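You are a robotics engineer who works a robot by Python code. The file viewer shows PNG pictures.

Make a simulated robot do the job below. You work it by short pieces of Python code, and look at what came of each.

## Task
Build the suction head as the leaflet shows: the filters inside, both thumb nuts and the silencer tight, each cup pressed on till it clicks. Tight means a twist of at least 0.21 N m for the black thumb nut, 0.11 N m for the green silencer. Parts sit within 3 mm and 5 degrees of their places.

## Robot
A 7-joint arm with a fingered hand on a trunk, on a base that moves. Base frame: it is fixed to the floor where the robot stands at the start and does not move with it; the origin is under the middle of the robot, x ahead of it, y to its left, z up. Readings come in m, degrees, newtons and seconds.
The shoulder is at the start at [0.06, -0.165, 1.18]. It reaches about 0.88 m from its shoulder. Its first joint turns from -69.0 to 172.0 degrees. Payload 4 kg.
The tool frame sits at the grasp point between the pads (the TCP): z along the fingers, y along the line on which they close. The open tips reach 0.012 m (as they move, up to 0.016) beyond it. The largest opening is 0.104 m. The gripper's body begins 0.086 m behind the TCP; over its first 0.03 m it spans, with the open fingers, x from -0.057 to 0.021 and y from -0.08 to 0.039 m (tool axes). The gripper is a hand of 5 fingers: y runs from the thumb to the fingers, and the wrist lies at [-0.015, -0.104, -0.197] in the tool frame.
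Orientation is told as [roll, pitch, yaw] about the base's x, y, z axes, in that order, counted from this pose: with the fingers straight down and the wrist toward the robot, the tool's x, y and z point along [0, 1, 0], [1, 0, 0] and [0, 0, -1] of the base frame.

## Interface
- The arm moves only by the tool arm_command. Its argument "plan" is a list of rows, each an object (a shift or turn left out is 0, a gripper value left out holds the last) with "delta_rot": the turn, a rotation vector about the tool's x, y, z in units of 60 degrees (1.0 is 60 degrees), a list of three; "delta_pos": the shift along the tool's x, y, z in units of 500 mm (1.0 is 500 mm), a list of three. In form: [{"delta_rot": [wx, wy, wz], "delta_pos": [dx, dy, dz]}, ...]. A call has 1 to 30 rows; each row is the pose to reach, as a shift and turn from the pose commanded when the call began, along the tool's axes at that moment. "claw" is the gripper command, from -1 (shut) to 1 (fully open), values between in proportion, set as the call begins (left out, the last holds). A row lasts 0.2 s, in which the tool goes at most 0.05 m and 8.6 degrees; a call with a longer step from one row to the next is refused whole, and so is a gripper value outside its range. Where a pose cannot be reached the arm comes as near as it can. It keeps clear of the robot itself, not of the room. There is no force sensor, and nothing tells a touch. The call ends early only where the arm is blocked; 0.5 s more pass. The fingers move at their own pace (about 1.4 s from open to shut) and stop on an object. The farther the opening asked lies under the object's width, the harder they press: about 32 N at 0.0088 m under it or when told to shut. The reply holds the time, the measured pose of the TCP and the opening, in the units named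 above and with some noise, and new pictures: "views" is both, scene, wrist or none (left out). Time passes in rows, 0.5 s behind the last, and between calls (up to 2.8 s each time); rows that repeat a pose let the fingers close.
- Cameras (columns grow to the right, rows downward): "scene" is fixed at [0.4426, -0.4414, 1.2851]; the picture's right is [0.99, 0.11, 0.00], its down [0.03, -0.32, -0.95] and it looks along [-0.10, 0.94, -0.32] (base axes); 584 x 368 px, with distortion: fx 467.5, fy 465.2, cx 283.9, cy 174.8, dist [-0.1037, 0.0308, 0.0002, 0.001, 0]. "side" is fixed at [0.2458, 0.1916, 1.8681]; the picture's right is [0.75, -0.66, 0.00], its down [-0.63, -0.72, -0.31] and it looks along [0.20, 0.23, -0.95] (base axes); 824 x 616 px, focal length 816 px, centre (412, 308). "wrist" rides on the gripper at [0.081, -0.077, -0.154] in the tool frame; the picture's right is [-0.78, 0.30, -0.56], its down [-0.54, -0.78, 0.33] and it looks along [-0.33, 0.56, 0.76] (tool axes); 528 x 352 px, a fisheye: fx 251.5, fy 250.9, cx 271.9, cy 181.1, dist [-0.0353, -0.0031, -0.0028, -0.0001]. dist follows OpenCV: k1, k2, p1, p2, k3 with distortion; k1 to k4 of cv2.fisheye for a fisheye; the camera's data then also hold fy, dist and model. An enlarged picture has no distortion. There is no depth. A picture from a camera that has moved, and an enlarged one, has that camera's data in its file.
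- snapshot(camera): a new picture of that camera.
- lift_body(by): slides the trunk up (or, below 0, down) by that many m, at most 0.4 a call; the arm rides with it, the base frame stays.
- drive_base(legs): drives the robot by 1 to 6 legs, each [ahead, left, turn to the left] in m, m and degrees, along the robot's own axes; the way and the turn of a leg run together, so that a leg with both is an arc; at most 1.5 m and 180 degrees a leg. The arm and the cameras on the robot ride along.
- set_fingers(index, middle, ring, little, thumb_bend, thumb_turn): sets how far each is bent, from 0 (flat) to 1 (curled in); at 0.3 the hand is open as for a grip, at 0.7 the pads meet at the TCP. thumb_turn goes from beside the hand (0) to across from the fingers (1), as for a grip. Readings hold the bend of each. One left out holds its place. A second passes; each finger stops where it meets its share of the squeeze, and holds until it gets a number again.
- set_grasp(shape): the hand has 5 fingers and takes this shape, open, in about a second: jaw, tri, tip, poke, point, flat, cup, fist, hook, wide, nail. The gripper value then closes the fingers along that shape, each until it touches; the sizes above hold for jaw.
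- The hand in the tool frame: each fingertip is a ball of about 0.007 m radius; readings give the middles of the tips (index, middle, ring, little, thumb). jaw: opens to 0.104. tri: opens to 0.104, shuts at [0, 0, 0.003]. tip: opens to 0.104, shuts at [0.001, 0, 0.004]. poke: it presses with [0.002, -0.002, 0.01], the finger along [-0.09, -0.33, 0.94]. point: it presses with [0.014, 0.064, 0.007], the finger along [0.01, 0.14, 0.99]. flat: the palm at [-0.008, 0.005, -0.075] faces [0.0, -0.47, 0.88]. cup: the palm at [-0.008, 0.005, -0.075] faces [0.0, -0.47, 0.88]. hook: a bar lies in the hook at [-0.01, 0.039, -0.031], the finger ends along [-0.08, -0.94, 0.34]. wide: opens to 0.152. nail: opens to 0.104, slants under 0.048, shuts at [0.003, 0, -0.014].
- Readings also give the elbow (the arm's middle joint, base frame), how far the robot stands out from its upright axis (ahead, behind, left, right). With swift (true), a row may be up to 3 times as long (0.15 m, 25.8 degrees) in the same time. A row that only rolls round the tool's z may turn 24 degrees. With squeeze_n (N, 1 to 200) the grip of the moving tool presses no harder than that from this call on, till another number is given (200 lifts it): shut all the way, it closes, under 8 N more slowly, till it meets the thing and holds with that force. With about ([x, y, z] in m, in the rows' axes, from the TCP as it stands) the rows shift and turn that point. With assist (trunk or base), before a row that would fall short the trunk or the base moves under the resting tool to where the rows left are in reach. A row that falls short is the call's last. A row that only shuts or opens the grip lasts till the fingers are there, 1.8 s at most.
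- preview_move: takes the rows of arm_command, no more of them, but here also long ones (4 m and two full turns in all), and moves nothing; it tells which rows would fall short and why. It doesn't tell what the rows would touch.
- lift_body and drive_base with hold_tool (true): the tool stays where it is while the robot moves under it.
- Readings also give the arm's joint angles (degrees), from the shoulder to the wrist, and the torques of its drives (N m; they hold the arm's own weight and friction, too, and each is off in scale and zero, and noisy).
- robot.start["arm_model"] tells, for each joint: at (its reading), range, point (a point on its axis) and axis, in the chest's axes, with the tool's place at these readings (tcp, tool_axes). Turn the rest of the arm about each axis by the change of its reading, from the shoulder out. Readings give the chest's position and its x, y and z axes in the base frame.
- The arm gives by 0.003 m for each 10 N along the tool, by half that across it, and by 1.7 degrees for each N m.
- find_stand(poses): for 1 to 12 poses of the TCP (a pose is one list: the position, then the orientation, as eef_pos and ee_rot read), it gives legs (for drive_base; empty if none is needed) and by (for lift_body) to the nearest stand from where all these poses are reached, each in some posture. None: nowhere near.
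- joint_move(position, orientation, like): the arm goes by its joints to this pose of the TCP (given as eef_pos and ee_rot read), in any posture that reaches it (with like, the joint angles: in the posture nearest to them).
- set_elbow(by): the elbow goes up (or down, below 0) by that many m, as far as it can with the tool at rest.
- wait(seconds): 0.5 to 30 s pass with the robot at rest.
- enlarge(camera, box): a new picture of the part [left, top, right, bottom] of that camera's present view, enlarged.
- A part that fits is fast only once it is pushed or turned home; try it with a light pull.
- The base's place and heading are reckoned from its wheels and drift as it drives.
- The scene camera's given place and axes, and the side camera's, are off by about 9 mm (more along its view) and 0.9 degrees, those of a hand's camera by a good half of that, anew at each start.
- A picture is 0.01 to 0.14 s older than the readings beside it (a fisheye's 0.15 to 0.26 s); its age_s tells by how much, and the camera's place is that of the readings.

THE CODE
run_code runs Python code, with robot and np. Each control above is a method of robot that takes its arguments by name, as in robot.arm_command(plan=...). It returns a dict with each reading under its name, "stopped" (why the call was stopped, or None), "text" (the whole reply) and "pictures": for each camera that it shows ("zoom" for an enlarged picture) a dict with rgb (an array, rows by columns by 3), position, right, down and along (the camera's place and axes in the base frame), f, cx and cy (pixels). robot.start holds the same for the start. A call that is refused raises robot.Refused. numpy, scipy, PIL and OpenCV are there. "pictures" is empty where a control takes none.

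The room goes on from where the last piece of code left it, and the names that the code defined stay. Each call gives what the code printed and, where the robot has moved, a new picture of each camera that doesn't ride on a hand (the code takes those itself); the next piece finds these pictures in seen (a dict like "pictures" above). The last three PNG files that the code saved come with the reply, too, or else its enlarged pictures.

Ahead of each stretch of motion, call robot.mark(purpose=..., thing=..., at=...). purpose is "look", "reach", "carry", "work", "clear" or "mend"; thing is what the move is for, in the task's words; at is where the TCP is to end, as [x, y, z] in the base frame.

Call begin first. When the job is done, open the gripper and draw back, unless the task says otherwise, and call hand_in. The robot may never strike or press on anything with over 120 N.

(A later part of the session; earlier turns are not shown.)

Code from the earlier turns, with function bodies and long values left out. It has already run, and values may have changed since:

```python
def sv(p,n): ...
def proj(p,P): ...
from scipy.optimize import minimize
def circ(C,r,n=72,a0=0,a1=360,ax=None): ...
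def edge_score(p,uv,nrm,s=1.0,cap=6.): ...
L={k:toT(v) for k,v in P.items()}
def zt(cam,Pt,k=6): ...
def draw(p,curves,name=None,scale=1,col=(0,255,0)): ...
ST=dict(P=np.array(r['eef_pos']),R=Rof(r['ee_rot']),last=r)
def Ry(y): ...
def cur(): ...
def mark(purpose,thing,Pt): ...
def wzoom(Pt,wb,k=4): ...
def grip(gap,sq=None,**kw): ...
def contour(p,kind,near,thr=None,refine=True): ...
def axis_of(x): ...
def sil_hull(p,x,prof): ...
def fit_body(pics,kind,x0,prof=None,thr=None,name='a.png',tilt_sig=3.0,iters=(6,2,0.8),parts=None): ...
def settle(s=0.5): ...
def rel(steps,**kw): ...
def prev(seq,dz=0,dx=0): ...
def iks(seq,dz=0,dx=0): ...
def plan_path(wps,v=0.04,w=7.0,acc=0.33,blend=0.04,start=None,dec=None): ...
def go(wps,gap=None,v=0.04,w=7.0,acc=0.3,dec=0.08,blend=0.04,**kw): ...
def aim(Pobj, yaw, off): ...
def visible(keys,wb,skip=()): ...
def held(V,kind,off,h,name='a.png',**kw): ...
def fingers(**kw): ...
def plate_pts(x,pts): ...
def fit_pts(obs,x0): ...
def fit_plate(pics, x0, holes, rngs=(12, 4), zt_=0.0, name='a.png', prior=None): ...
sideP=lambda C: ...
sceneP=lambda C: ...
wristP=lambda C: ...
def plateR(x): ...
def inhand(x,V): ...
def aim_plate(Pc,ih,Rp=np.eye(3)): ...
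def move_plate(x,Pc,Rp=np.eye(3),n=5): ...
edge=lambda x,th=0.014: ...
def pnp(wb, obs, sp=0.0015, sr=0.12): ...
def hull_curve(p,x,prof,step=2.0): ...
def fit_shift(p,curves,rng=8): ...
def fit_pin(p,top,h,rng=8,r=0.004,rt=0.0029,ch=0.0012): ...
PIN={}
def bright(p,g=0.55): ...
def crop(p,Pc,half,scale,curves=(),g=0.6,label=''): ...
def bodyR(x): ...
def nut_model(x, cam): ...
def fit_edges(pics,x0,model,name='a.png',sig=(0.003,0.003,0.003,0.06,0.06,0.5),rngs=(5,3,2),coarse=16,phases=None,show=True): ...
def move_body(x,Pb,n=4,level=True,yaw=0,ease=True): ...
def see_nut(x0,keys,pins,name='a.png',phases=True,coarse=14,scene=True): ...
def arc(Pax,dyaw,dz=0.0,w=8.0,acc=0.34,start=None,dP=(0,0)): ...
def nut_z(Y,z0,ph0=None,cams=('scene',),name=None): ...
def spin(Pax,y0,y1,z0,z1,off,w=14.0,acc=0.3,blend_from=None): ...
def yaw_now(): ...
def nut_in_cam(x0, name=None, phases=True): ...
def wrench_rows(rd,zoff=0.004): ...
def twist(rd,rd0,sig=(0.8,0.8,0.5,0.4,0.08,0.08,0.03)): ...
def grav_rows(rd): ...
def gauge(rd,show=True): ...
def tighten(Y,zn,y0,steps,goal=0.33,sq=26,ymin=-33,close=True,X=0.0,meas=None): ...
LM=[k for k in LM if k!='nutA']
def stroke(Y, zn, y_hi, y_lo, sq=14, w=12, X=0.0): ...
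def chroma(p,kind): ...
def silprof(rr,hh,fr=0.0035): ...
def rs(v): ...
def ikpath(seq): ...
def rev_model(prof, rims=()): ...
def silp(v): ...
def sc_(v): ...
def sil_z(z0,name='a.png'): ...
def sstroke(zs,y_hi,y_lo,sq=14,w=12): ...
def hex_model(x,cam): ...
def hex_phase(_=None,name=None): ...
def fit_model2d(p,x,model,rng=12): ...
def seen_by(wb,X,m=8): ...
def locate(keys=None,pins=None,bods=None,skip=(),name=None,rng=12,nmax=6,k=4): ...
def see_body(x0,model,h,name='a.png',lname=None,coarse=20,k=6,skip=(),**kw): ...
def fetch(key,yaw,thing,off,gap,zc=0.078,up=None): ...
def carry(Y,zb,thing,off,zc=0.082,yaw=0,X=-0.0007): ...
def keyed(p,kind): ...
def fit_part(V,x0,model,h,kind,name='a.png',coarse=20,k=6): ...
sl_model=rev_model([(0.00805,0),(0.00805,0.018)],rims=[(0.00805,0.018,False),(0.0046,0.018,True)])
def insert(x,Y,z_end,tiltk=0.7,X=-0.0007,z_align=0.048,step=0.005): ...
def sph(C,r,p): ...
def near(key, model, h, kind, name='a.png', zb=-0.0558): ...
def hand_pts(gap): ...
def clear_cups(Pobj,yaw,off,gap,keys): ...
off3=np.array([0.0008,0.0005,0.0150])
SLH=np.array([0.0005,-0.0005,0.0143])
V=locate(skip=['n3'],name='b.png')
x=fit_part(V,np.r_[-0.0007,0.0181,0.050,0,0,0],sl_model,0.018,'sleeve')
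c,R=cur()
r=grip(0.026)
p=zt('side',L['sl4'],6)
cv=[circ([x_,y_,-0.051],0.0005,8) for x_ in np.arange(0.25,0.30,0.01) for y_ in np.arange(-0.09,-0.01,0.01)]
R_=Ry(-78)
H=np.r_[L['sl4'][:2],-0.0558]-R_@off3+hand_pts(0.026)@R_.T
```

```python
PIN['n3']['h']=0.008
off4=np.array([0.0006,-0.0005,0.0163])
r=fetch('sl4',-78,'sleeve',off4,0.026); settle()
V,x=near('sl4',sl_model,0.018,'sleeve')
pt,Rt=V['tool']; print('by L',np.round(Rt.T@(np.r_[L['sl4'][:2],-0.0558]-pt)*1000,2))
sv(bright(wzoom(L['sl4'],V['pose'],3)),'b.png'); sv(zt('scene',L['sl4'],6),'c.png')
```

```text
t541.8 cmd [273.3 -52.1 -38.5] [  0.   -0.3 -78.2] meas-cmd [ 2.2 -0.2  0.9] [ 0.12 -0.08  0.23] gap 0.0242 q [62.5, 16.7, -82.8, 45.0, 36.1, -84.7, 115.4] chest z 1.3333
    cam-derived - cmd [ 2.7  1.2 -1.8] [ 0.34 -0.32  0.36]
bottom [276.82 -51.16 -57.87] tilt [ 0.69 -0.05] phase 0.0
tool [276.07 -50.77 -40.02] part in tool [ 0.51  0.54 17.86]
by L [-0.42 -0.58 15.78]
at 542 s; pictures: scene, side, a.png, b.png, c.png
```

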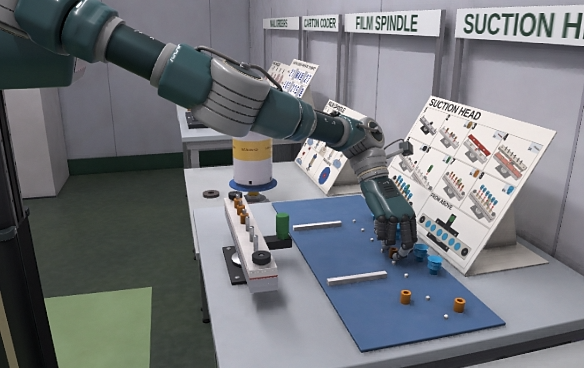

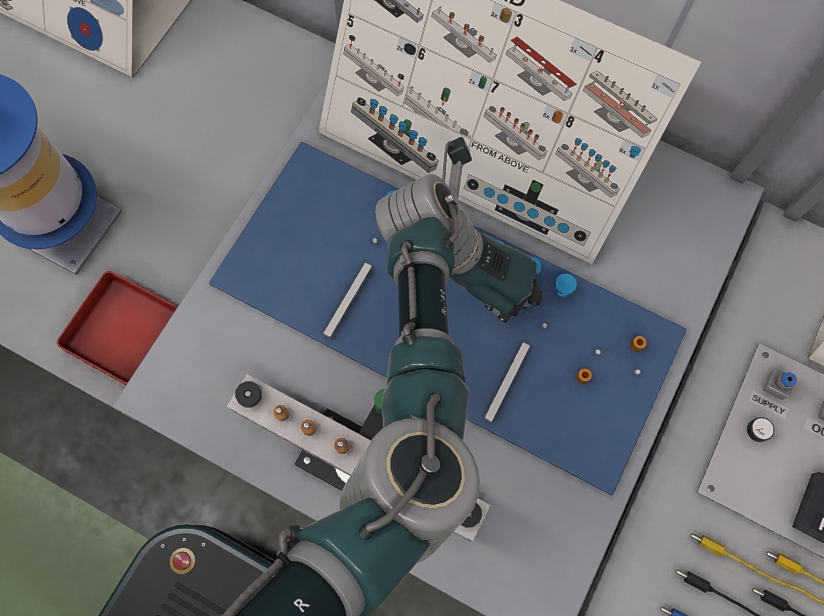

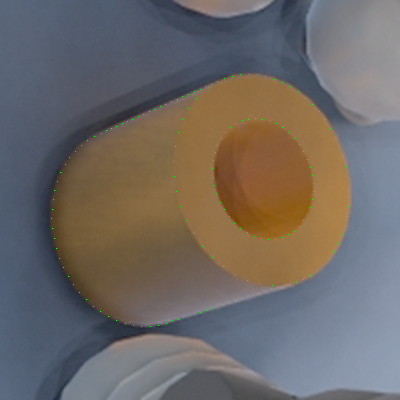

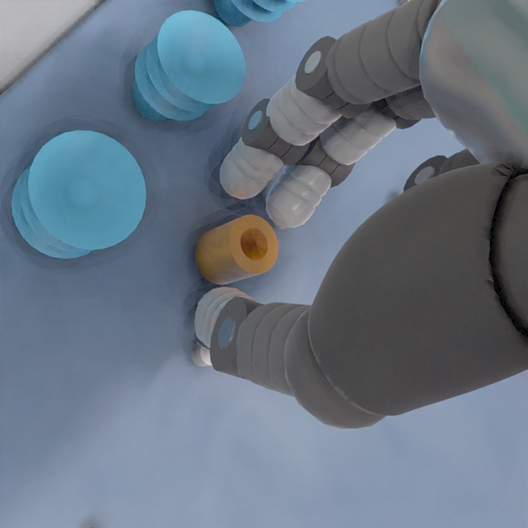

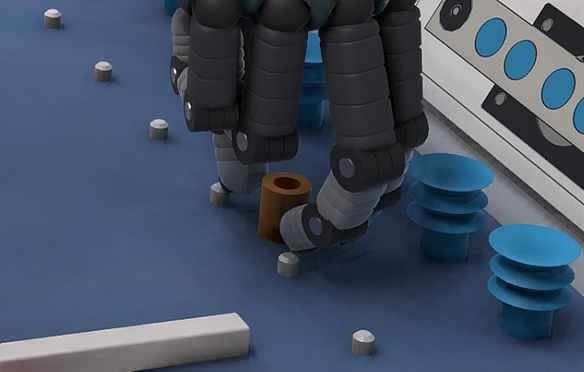

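```python
LM.remove('sl4')
r=grip(0.0,7)
SLH=np.array([0.0008,-0.0007,0.0148])
r=carry(-0.0179,0.0515,'sleeve',SLH)
print([np.round(np.array(ST['last']['fingertips'][i])*1000,1).tolist() for i in (0,1,4)])
V=locate(skip=['n4'],name='b.png'); x=fit_part(V,np.r_[-0.0007,-0.0179,0.050,0,0,0],sl_model,0.018,'sleeve')
```

```text
t543.4 gap 0.0053 bend [0.67, 0.67, 0.95, 0.96, 0.67, 1.0] tips [[9.1, 9.7, 5.4], [-7.8, 10.9, 4.3], [0.1, -13.3, 2.9]]
t547.8 cmd [ -1.9 -19.9  67.3] [-0.2 -0.1 -0.1] meas-cmd [2.5 1.9 0. ] [-0.01 -0.26 -0.07] gap 0.0057 q [61.4, 70.4, -97.1, 137.9, 18.7, -68.1, 85.1] chest z 1.333
    cam-derived - cmd [ 1.6  3.2 -1.4] [0.32 0.05 0.01]
[[9.2, 9.2, 4.6], [-9.1, 10.0, 3.4], [-0.4, -12.0, 3.3]]
tool [  0.17 -18.25  64.52] [-0.16 -0.21 -0.22] true-cmd [ 2.07  1.65 -2.78] [ 0.09 -0.13 -0.07] res {'cup2': 0.05, 'cup3': 0.04, 'n2': 0.02, 'n1': 0.16, 'n3': 0.03, 'nutL': 0.18}
bottom [  0.49 -18.13  49.5 ] tilt [-3.76  1.77] phase 30.0
   in tool [ 0.16  0.26 15.02]
at 548 s; pictures: scene, side, b.png, a.png
```

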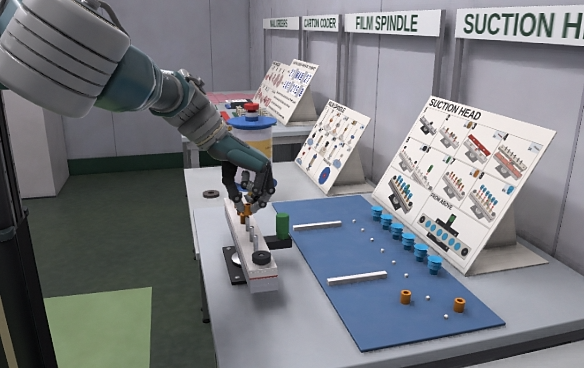

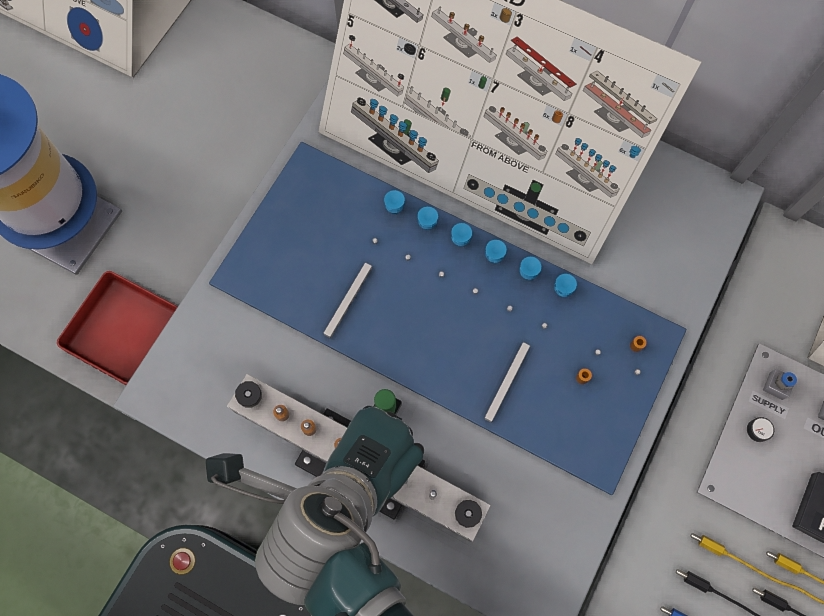

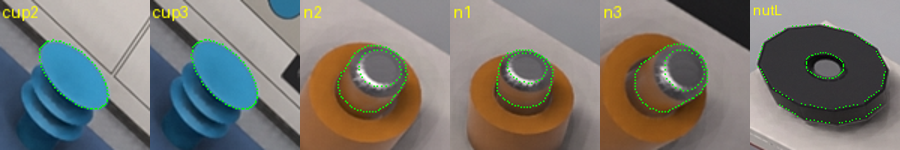

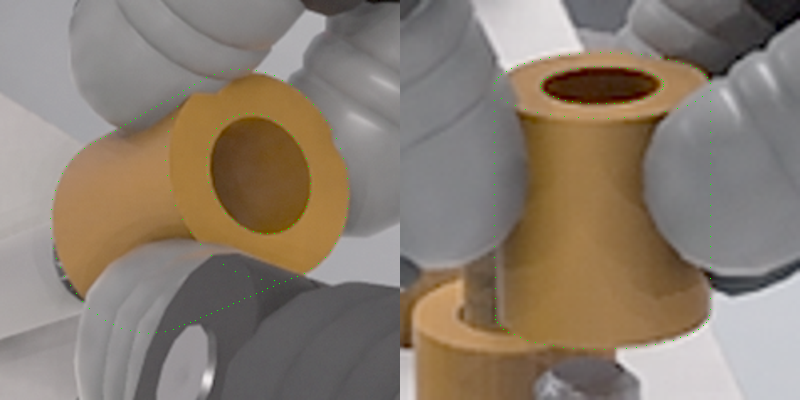

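```python
r=insert(x,-0.0179,0.033,tiltk=0.9); gauge(r)
sv(zt('scene',np.array([-0.0007,-0.018,0.04]),6),'a.png')
```

```text
t550.4 cmd [ -3.6 -20.7  50.6] [ 3.1 -1.7 -0.2] meas-cmd [ 1.  -0.7  1. ] [ 0.3   0.32 -0.21] gap 0.006 q [57.8, 72.5, -97.5, 136.5, 13.4, -61.5, 88.5] chest z 1.333
    cam-derived - cmd [ 0.7  1.2 -1.4] [ 0.46  0.21 -0.1 ]
t550.4 yaw -0.4 twist -0.04 F [-1.7 -0.  -0.2] gap 0.006
at 550 s; pictures: scene, side, a.png
```

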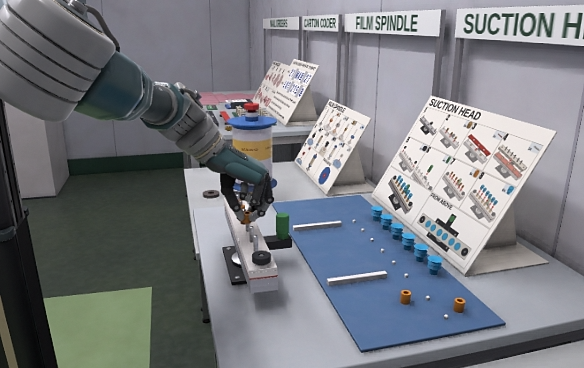

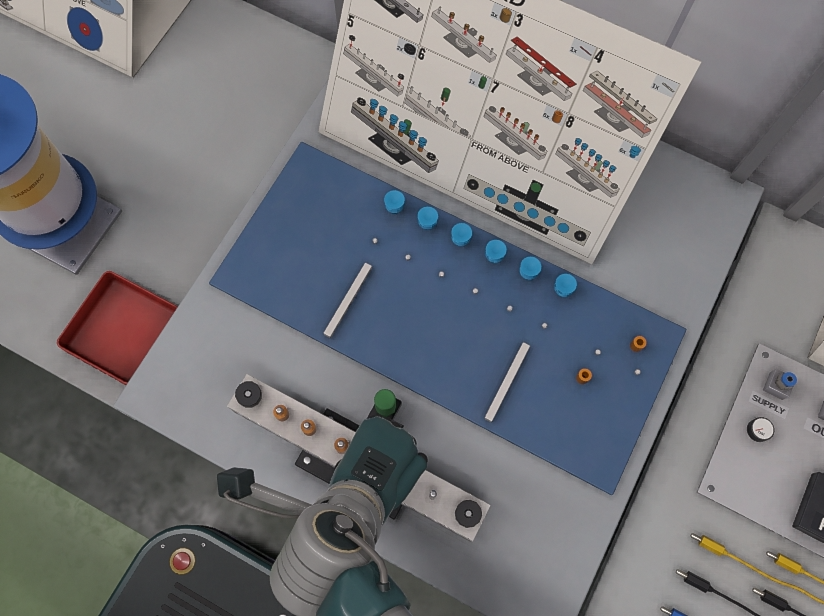

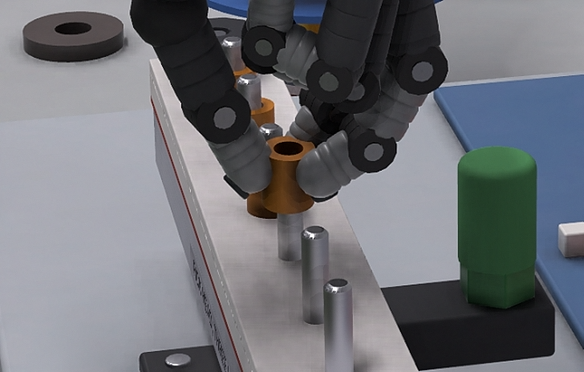

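```python
c,R=cur(); mark('clear','sleeve',c); r=grip(0.027)
sv(zt('scene',np.array([-0.0007,-0.018,0.03]),6),'c.png')
PIN['n4']['h']=0.008
SLOFF=np.array([0.0010,-0.0010,0.0155])
r=fetch('sl5',0,'sleeve',SLOFF,0.027); settle()
V,x=near('sl5',sl_model,0.018,'sleeve')
pt,Rt=V['tool']; print('by L',np.round(Rt.T@(np.r_[L['sl5'][:2],-0.0558]-pt)*1000,2))
sv(bright(wzoom(L['sl5'],V['pose'],3)),'b.png')
```

```text
t551.9 gap 0.0275 bend [0.59, 0.59, 0.95, 0.97, 0.59, 1.0] tips [[9.5, 21.1, 3.7], [-8.9, 20.7, 3.6], [-0.6, -21.1, 3.1]]
t555.9 cmd [ 224.6 -198.9  -39.3] [-0.2 -0.1 -0.1] meas-cmd [2.4 0.4 0.8] [ 0.29 -0.26  0.13] gap 0.0276 q [65.5, 56.1, -99.0, 72.0, 57.6, -24.4, 39.9] chest z 1.3313
    cam-derived - cmd [ 1.   2.  -0.3] [ 0.37 -0.14  0.31]
bottom [ 227.07 -196.97  -57.42] tilt [0.   0.26] phase 0.0
tool [ 225.58 -196.79  -39.68] part in tool [-0.23  1.43 17.74]
by L [ 0.08 -0.14 16.12]
at 556 s; pictures: scene, side, c.png, a.png, b.png
```

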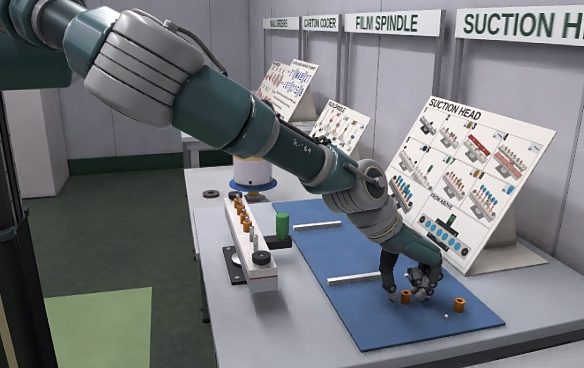

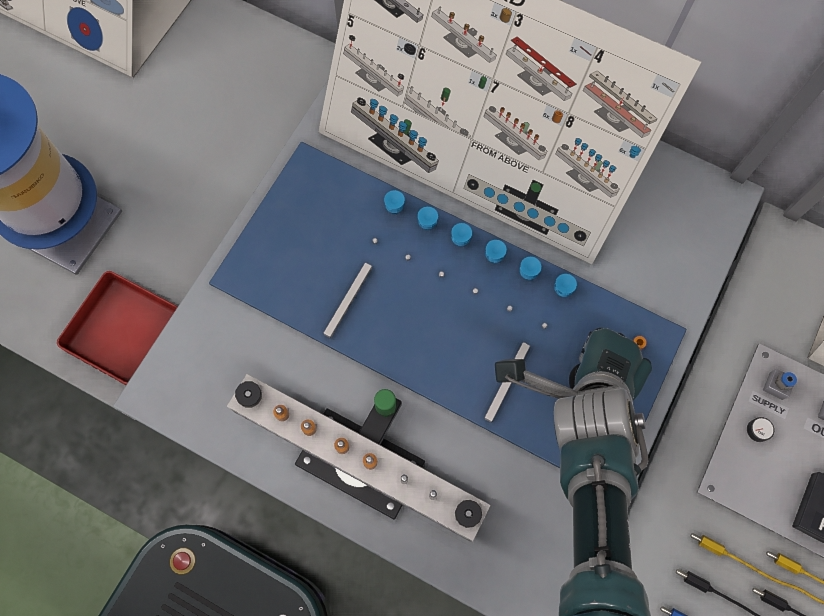

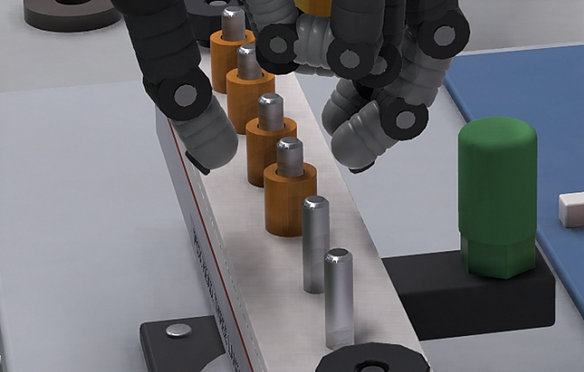

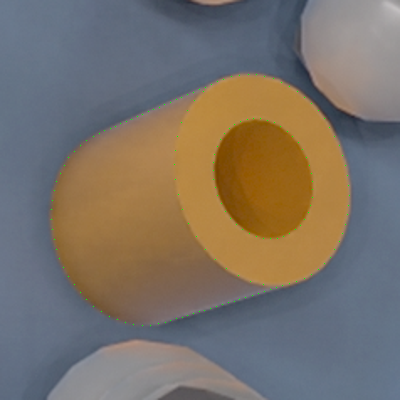

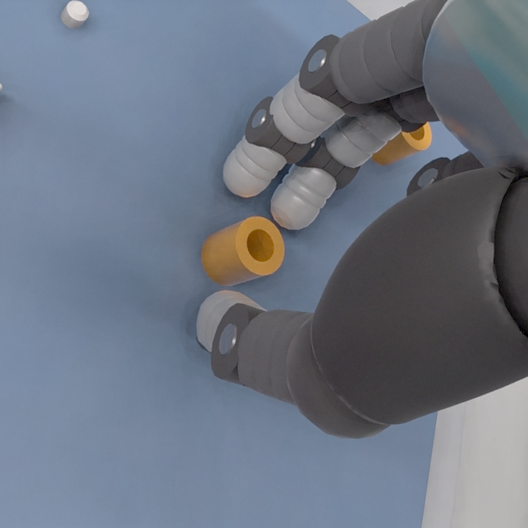

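```python
LM.remove('sl5')
r=grip(0.0,7)
SLH=np.array([0.0005,-0.0003,0.0150])
r=carry(-0.0619,0.0515,'sleeve',SLH)
print([np.round(np.array(ST['last']['fingertips'][i])*1000,1).tolist() for i in (0,1,4)])
V=locate(skip=['n5'],name='b.png'); x=fit_part(V,np.r_[-0.0007,-0.0619,0.050,0,0,0],sl_model,0.018,'sleeve')
```

```text
t557.7 gap 0.0077 bend [0.68, 0.69, 0.96, 0.97, 0.65, 1.0] tips [[9.2, 9.3, 4.3], [-8.9, 8.1, 4.6], [0.0, -13.3, 2.9]]
t561.8 cmd [ -2.3 -63.6  67.5] [-0.2 -0.1 -0.1] meas-cmd [ 1.9 -0.4 -0. ] [ 0.29 -0.06  0.03] gap 0.0074 q [60.3, 79.1, -95.9, 136.4, 20.4, -58.5, 80.0] chest z 1.3354
    cam-derived - cmd [ 1.3  1.1 -1.7] [0.4  0.1  0.31]
[[7.7, 9.0, 4.4], [-8.9, 8.1, 4.6], [-0.3, -13.1, 1.6]]
tool [ -1.84 -63.06  66.1 ] [ 0.13 -0.02 -0.01] true-cmd [ 0.46  0.54 -1.4 ] [0.38 0.06 0.14] res {'cup3': 0.04, 'cup4': 0.01, 'n3': 0.08, 'n4': 0.05, 'n2': 0.07, 'nutL': 0.1, 'silF': 0.19}
bottom [ -3.02 -61.76  50.83] tilt [-0.11  3.16] phase 0.0
   in tool [ 1.27 -1.19 15.27]
at 562 s; pictures: scene, side, b.png, a.png
```

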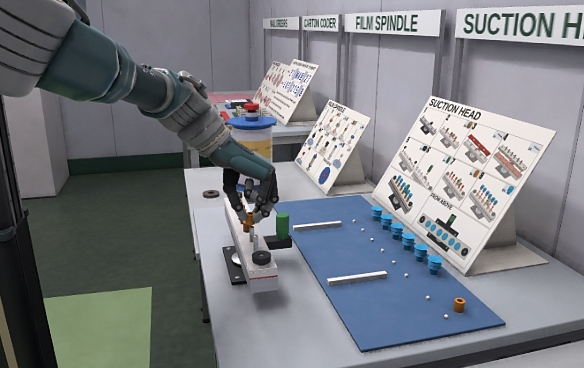

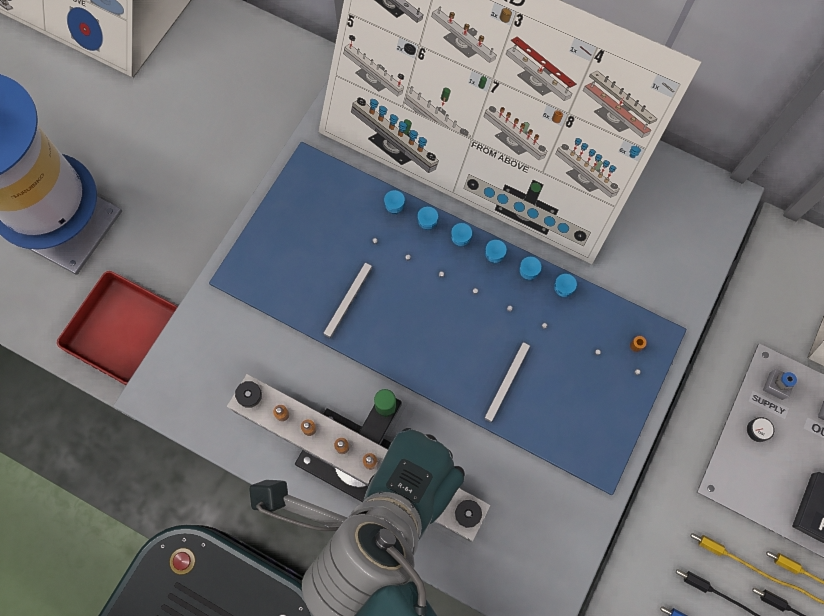

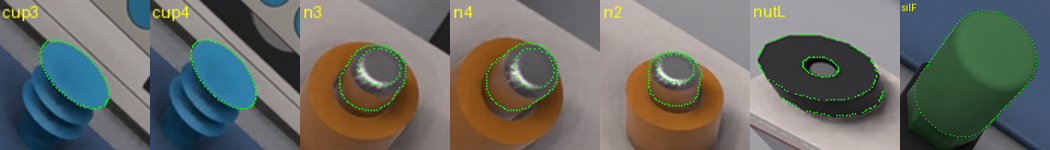

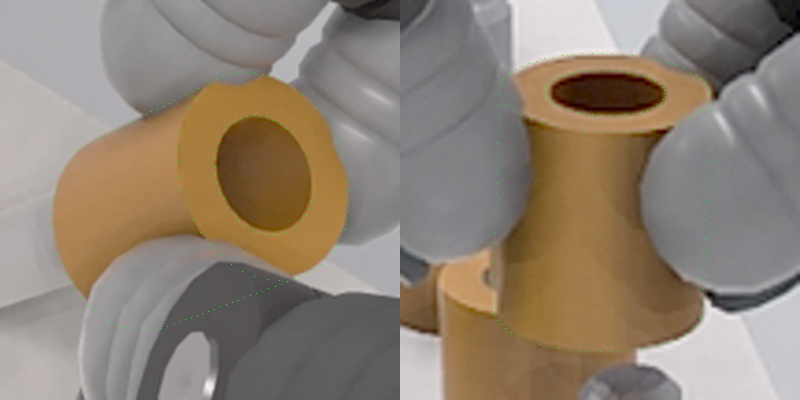

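```python
r=insert(x,-0.0619,0.033,tiltk=0.9); gauge(r)
sv(zt('scene',np.array([-0.0007,-0.062,0.04]),6),'a.png')
```

```text
t564.4 cmd [ -0.8 -63.8  49.7] [-0.1 -2.9 -0.2] meas-cmd [0.7 0.1 1.5] [ 0.29 -0.02  0.05] gap 0.0077 q [60.3, 78.0, -100.9, 135.1, 11.6, -56.9, 85.8] chest z 1.3347
    cam-derived - cmd [0.1 1.  0.1] [0.5  0.15 0.18]
t564.4 yaw -0.1 twist -0.01 F [-0.6  1.2 -0.1] gap 0.0077
at 564 s; pictures: scene, side, a.png
```

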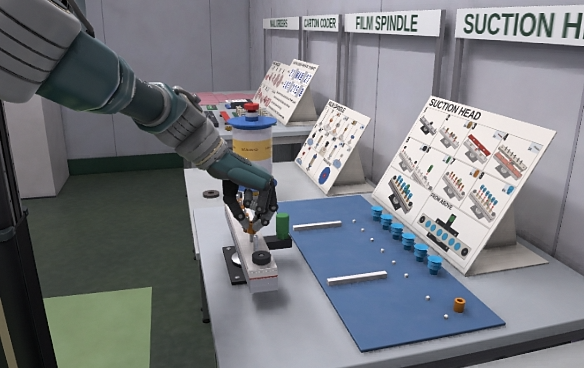

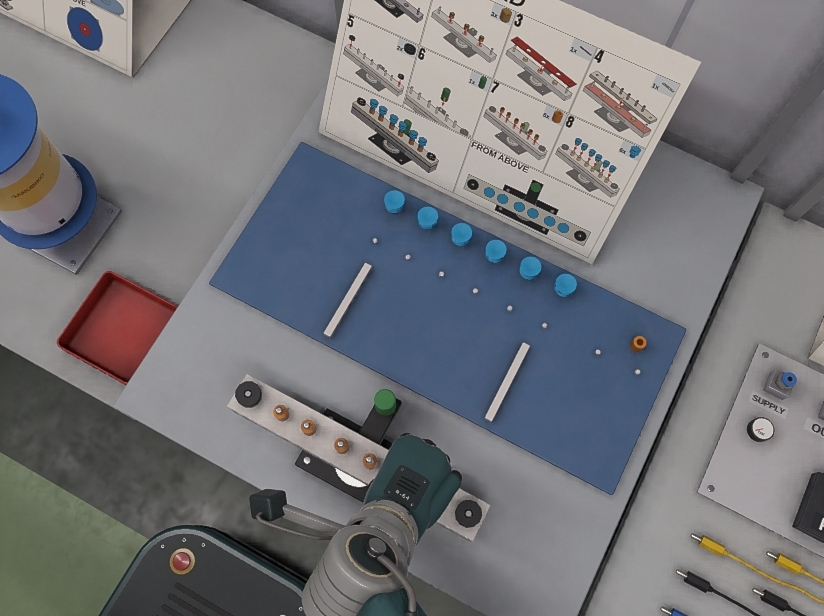

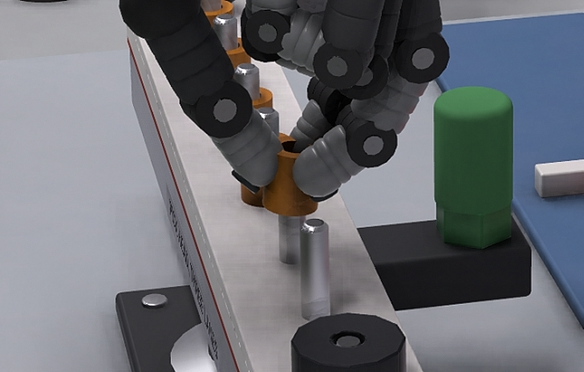

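```python
c,R=cur(); mark('clear','sleeve',c); r=grip(0.027)
sv(zt('scene',np.array([-0.0007,-0.062,0.03]),6),'c.png')
PIN['n5']['h']=0.008
r=fetch('sl6',0,'sleeve',SLOFF,0.027); settle()
V,x=near('sl6',sl_model,0.018,'sleeve')
pt,Rt=V['tool']; print('by L',np.round(Rt.T@(np.r_[L['sl6'][:2],-0.0558]-pt)*1000,2))
sv(bright(wzoom(L['sl6'],V['pose'],3)),'b.png')
```

```text
t565.6 gap 0.0265 bend [0.6, 0.6, 0.95, 0.97, 0.61, 1.0] tips [[8.3, 19.8, 4.2], [-9.4, 21.0, 4.2], [-0.6, -21.1, 1.9]]
t569.9 cmd [ 296.1 -242.5  -39.3] [-0.2 -0.1 -0.1] meas-cmd [ 0.3 -0.  -0.1] [0.09 0.24 0.03] gap 0.0267 q [64.0, 42.4, -91.2, 39.9, 95.8, -26.2, -5.8] chest z 1.3325
    cam-derived - cmd [ 1.7  2.1 -1.1] [0.39 0.31 0.29]
bottom [ 299.   -239.41  -56.8 ] tilt [0.08 0.3 ] phase 0.0
tool [ 298.18 -240.28  -40.13] part in tool [ 0.82  0.88 16.67]
by L [-0.08 -1.08 15.68]
at 570 s; pictures: scene, side, c.png, a.png, b.png
```

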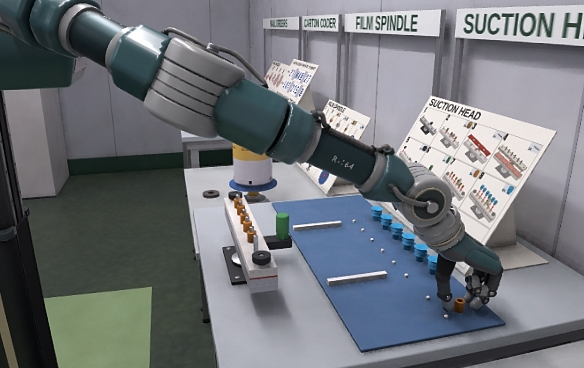

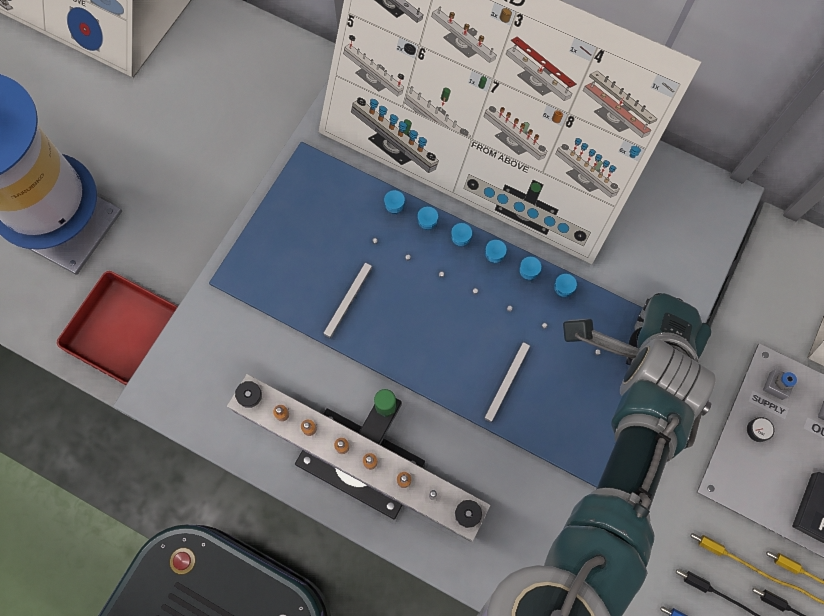

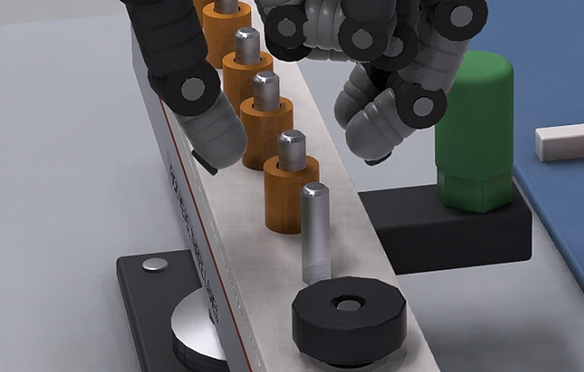

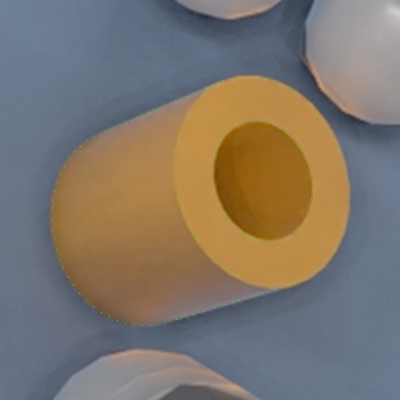

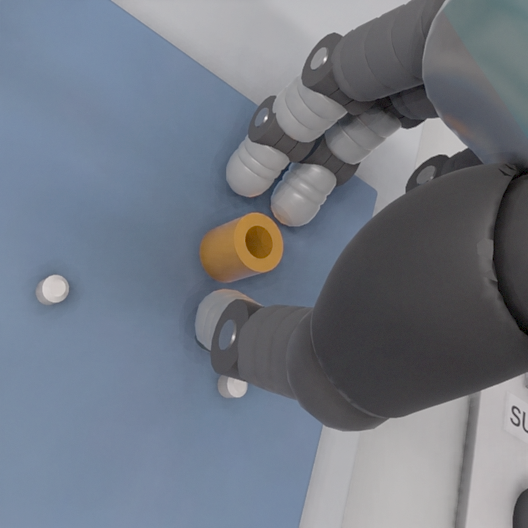

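```python
LM.remove('sl6')
r=grip(0.0,7)
SLH=np.array([0.0010,-0.0008,0.0150])
r=carry(-0.0979,0.0510,'sleeve',SLH)
print([np.round(np.array(ST['last']['fingertips'][i])*1000,1).tolist() for i in (0,1,4)])
V=locate(skip=['n6'],name='b.png'); x=fit_part(V,np.r_[-0.0007,-0.0979,0.050,0,0,0],sl_model,0.018,'sleeve')
```

```text
t571.9 gap 0.0102 bend [0.65, 0.68, 0.98, 0.99, 0.67, 1.0] tips [[9.2, 13.9, 2.9], [-9.7, 10.5, 2.9], [-0.6, -10.1, 2.0]]
t576.2 cmd [  -1.8 -100.1   67. ] [-0.2 -0.1 -0.1] meas-cmd [ 1.9 -0.7 -0.1] [ 0.29 -0.16  0.03] gap 0.008 q [64.3, 84.7, -99.6, 134.2, 22.6, -51.5, 76.1] chest z 1.3335
    cam-derived - cmd [ 2.1  2.7 -1.6] [0.37 0.01 0.13]
[[9.0, 12.1, 4.5], [-9.4, 10.7, 3.9], [0.2, -9.7, 2.6]]
tool [ -0.33 -98.93  65.26] [ 0.01 -0.03 -0.04] true-cmd [ 1.47  1.17 -1.74] [0.26 0.05 0.11] res {'cup4': 0.07, 'cup3': 0.08, 'n4': 0.1, 'n3': 0.04, 'n5': 0.07, 'silF': 0.23}
bottom [  1.84 -97.22  50.43] tilt [0.49 3.5 ] phase 30.0
   in tool [ 1.71  2.16 14.83]
at 577 s; pictures: scene, side, b.png, a.png
```

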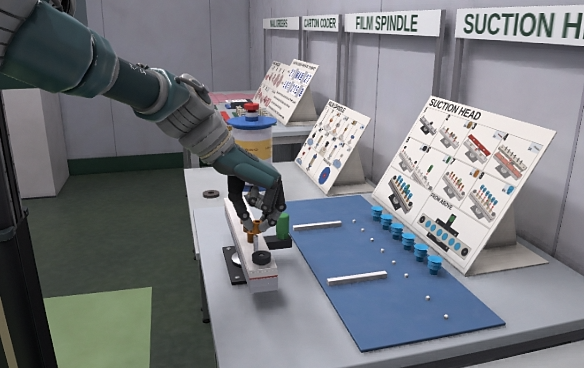

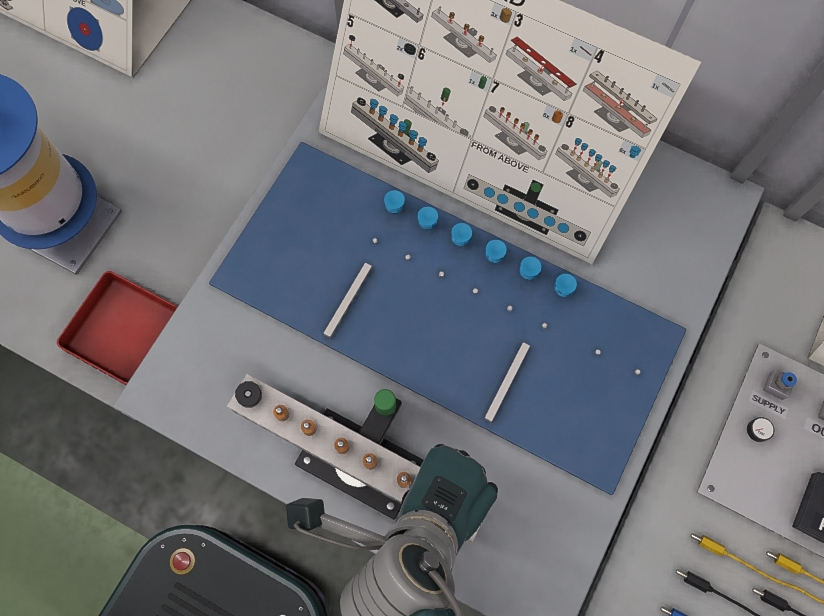

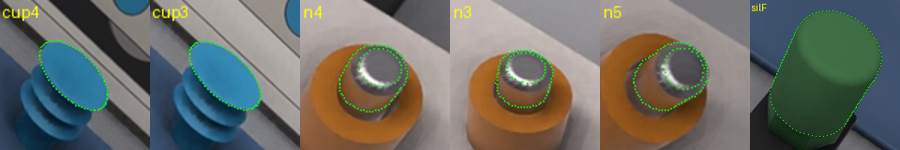

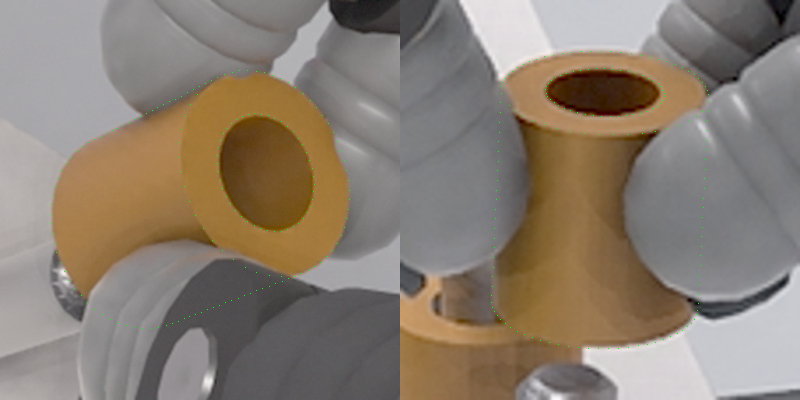

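```python
r=insert(x,-0.0979,0.033,tiltk=0.9); gauge(r)
sv(zt('scene',np.array([-0.0007,-0.098,0.04]),6),'a.png')
```

```text
t578.5 cmd [  -5.2 -100.7   49.4] [-0.7 -3.2 -0.1] meas-cmd [1.3 0.6 1.7] [-0.07  0.29  0.01] gap 0.0086 q [60.5, 84.1, -101.2, 133.8, 12.1, -50.7, 82.7] chest z 1.3335
    cam-derived - cmd [1.5 1.5 0. ] [0.11 0.38 0.15]
t578.5 yaw -0.1 twist -0.03 F [-0.9  1.2 -0.1] gap 0.0086
at 579 s; pictures: scene, side, a.png
```

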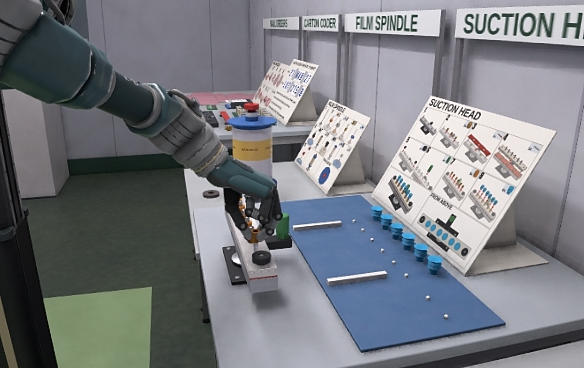

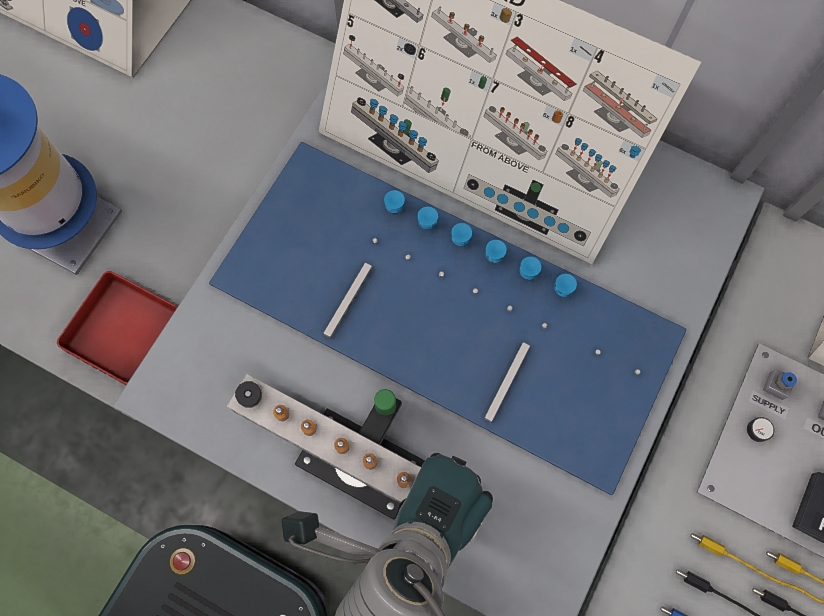

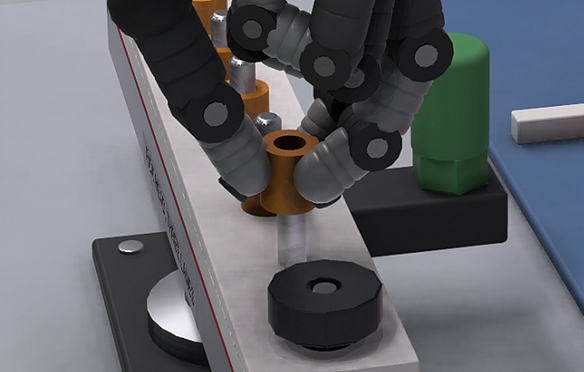

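```python
c,R=cur(); mark('clear','sleeve',c); r=grip(0.038); PIN['n6']['h']=0.008
sv(zt('scene',np.array([-0.0007,-0.08,0.03]),5),'a.png')
p=zt('scene',L['cup6']-[0,0,0.015],6)
C=np.r_[L['cup6'][:2],-0.0558]
cv=[circ(C+[0,0,z],r_,90) for r_,z in ((0.008,0),(0.0125,0.015),(0.0125,0.022),(0.01365,0.0292))]
im=draw(bright(p,0.7),cv,None,4); uv=proj(p,C+[0,0,0.015])[0]*4; im.crop((uv[0]-400,uv[1]-350,uv[0]+400,uv[1]+350)).save('b.png')
z=robot.enlarge(camera='side',box=[460,95,660,265])['pictures']['zoom']; sv(z,'c.png')
```

```text
t580.1 gap 0.0392 bend [0.56, 0.55, 0.95, 0.96, 0.55, 1.0] tips [[9.0, 25.7, 2.5], [-8.3, 25.9, 4.3], [0.3, -27.5, 3.4]]
at 580 s; pictures: scene, side, a.png, b.png, c.png
```

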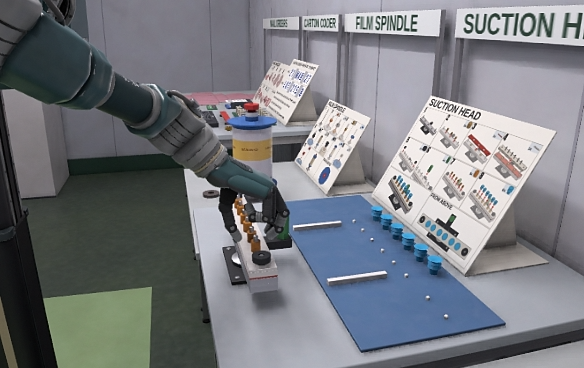

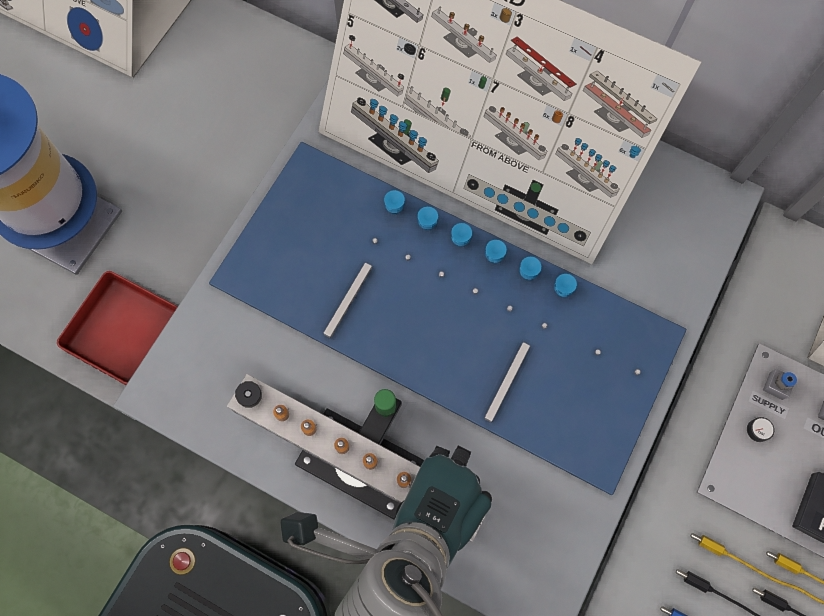

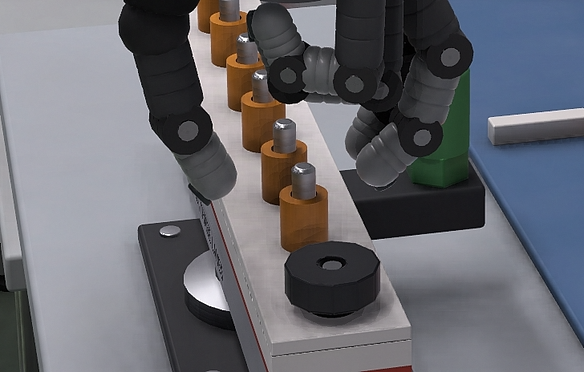

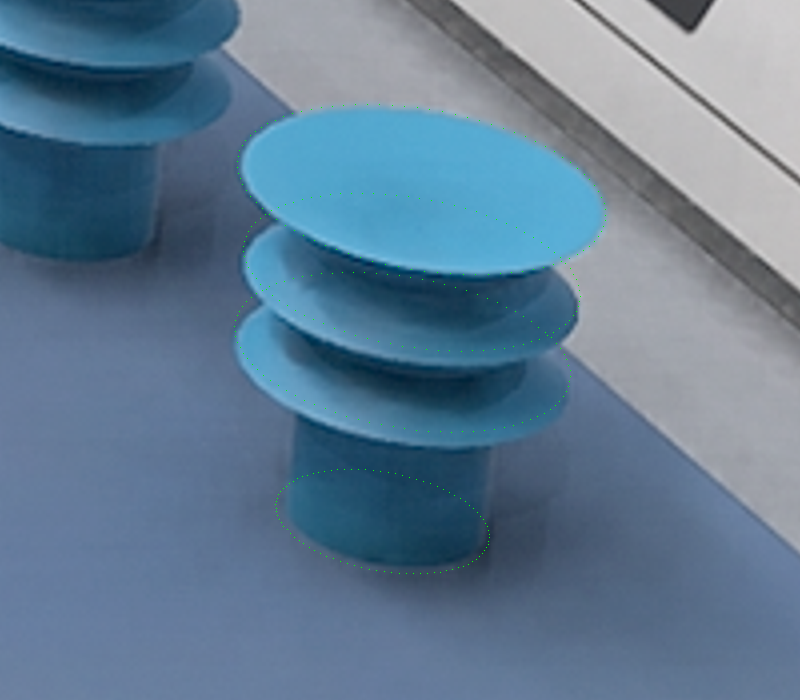

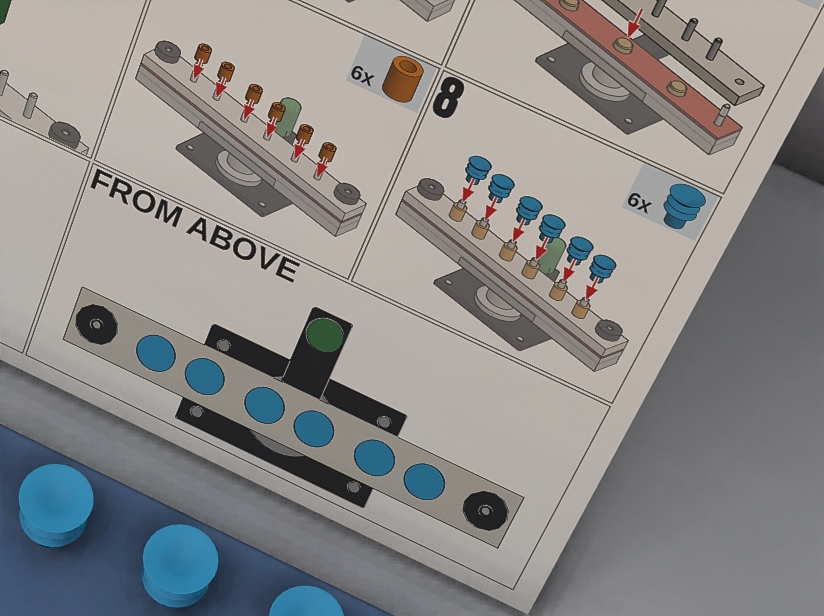

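```python
CUP=dict(rn=0.0075,r1=0.0124,z1=0.0139,r2=0.0124,z2=0.0207,rl=0.0135,zl=0.0292)
def cup_parts(c,P=None):
    P=P or CUP; discs=[(P['r1'],P['z1']),(P['r2'],P['z2']),(P['rl'],P['zl'])]
    def hid(X,extra=0.0006):
        h=np.zeros(len(X),bool)
        for r_,z in discs+[(0.0095,(P['z1']+P['z2'])/2),(0.0095,P['z2']+0.0035),(0.0115,P['zl']-0.002)]:
            m=X[:,2]<z-1e-5; t=(z-X[:,2])/(c[2]-X[:,2]); Q=X+(c-X)*t[:,None]; h|=m&(np.hypot(Q[:,0],Q[:,1])<r_+extra)
        return h
    out={}; an=np.radians(np.arange(0,360,5)); e=np.stack([np.cos(an),np.sin(an),0*an],1); t=np.stack([-e[:,1],e[:,0],0*an],1); u=np.r_[c[:2],0]/np.hypot(*c[:2])
    for nm,(r_,z) in zip(('b1','b2','lip'),discs):
        X=e*r_+[0,0,z]; m=~hid(X)
        if nm!='lip': m&=(e@u>-0.45)
        out[nm]=(X[m],t[m])
    X=e*P['rn']; m=~hid(X)&(e@u>0.05); out['bot']=(X[m],t[m])
    s=np.array([-u[1],u[0],0]); X=np.array([sg*s*P['rn']+[0,0,z] for sg in (1,-1) for z in np.arange(0.0006,0.0105,0.0006)]); m=~hid(X); out['neck']=(X[m],np.tile([0,0,1.],(m.sum(),1)))
    return out
def cup_model(x,cam):
    o=cup_parts(bodyR(x).T@(cam-x[:3])); return np.vstack([v[0] for v in o.values()]),np.vstack([v[1] for v in o.values()])
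pics={k:[zt(cm,L[k]-[0,0,0.015],6) for cm in ('scene','side')] for k in ('cup6','cup5','cup3','cup1')}
def cscore(P,k,d=np.zeros(3)):
    tot=0
    for p in pics[k]:
        B=np.r_[L[k][:2],-0.0558]+d; o=cup_parts(p['position']-B,P); X=np.vstack([v[0] for v in o.values()])+B; T=np.vstack([v[1] for v in o.values()])
        uv=proj(p,X); t=proj(p,X+T*1e-4)-uv; t/=np.linalg.norm(t,axis=1,keepdims=True); tot+=edge_score(p,uv,np.stack([t[:,1],-t[:,0]],1),1.0)
    return tot
for k in pics:
    f=lambda v:-cscore(dict(zip(CUP,v[:7]/1000)),k,v[7:]/1000)
    v0=np.r_[np.array(list(CUP.values()))*1000,0,0,0]
    v=minimize(f,v0,method='Powell',options=dict(direc=np.eye(10)*0.3,xtol=0.01,ftol=1e-4),bounds=[(a-1,a+1) for a in v0]).x; print(k,np.round(v,2))
x=fit_edges(pics['cup6'],np.r_[L['cup6'][:2],-0.0558,0,0,0],cup_model,name='a.png',sig=(0.003,0.003,0.003,0.08,0.08,0.001))
```

```text
cup6 [ 7.09 12.46 13.68 12.43 20.69 13.46 29.18  0.03 -0.01 -0.01]
cup5 [ 7.12 12.43 13.58 12.39 20.57 13.47 29.15 -0.01  0.01  0.  ]
cup3 [ 7.11 12.45 13.59 12.4  20.59 13.47 29.12  0.   -0.   -0.01]
cup1 [ 7.17 12.43 13.71 12.4  20.69 13.47 29.24  0.04 -0.03 -0.  ]
bottom [ 319.8  -124.94  -55.85] tilt [-0.05  0.19] phase 30.0
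at 580 s; pictures: a.png
```

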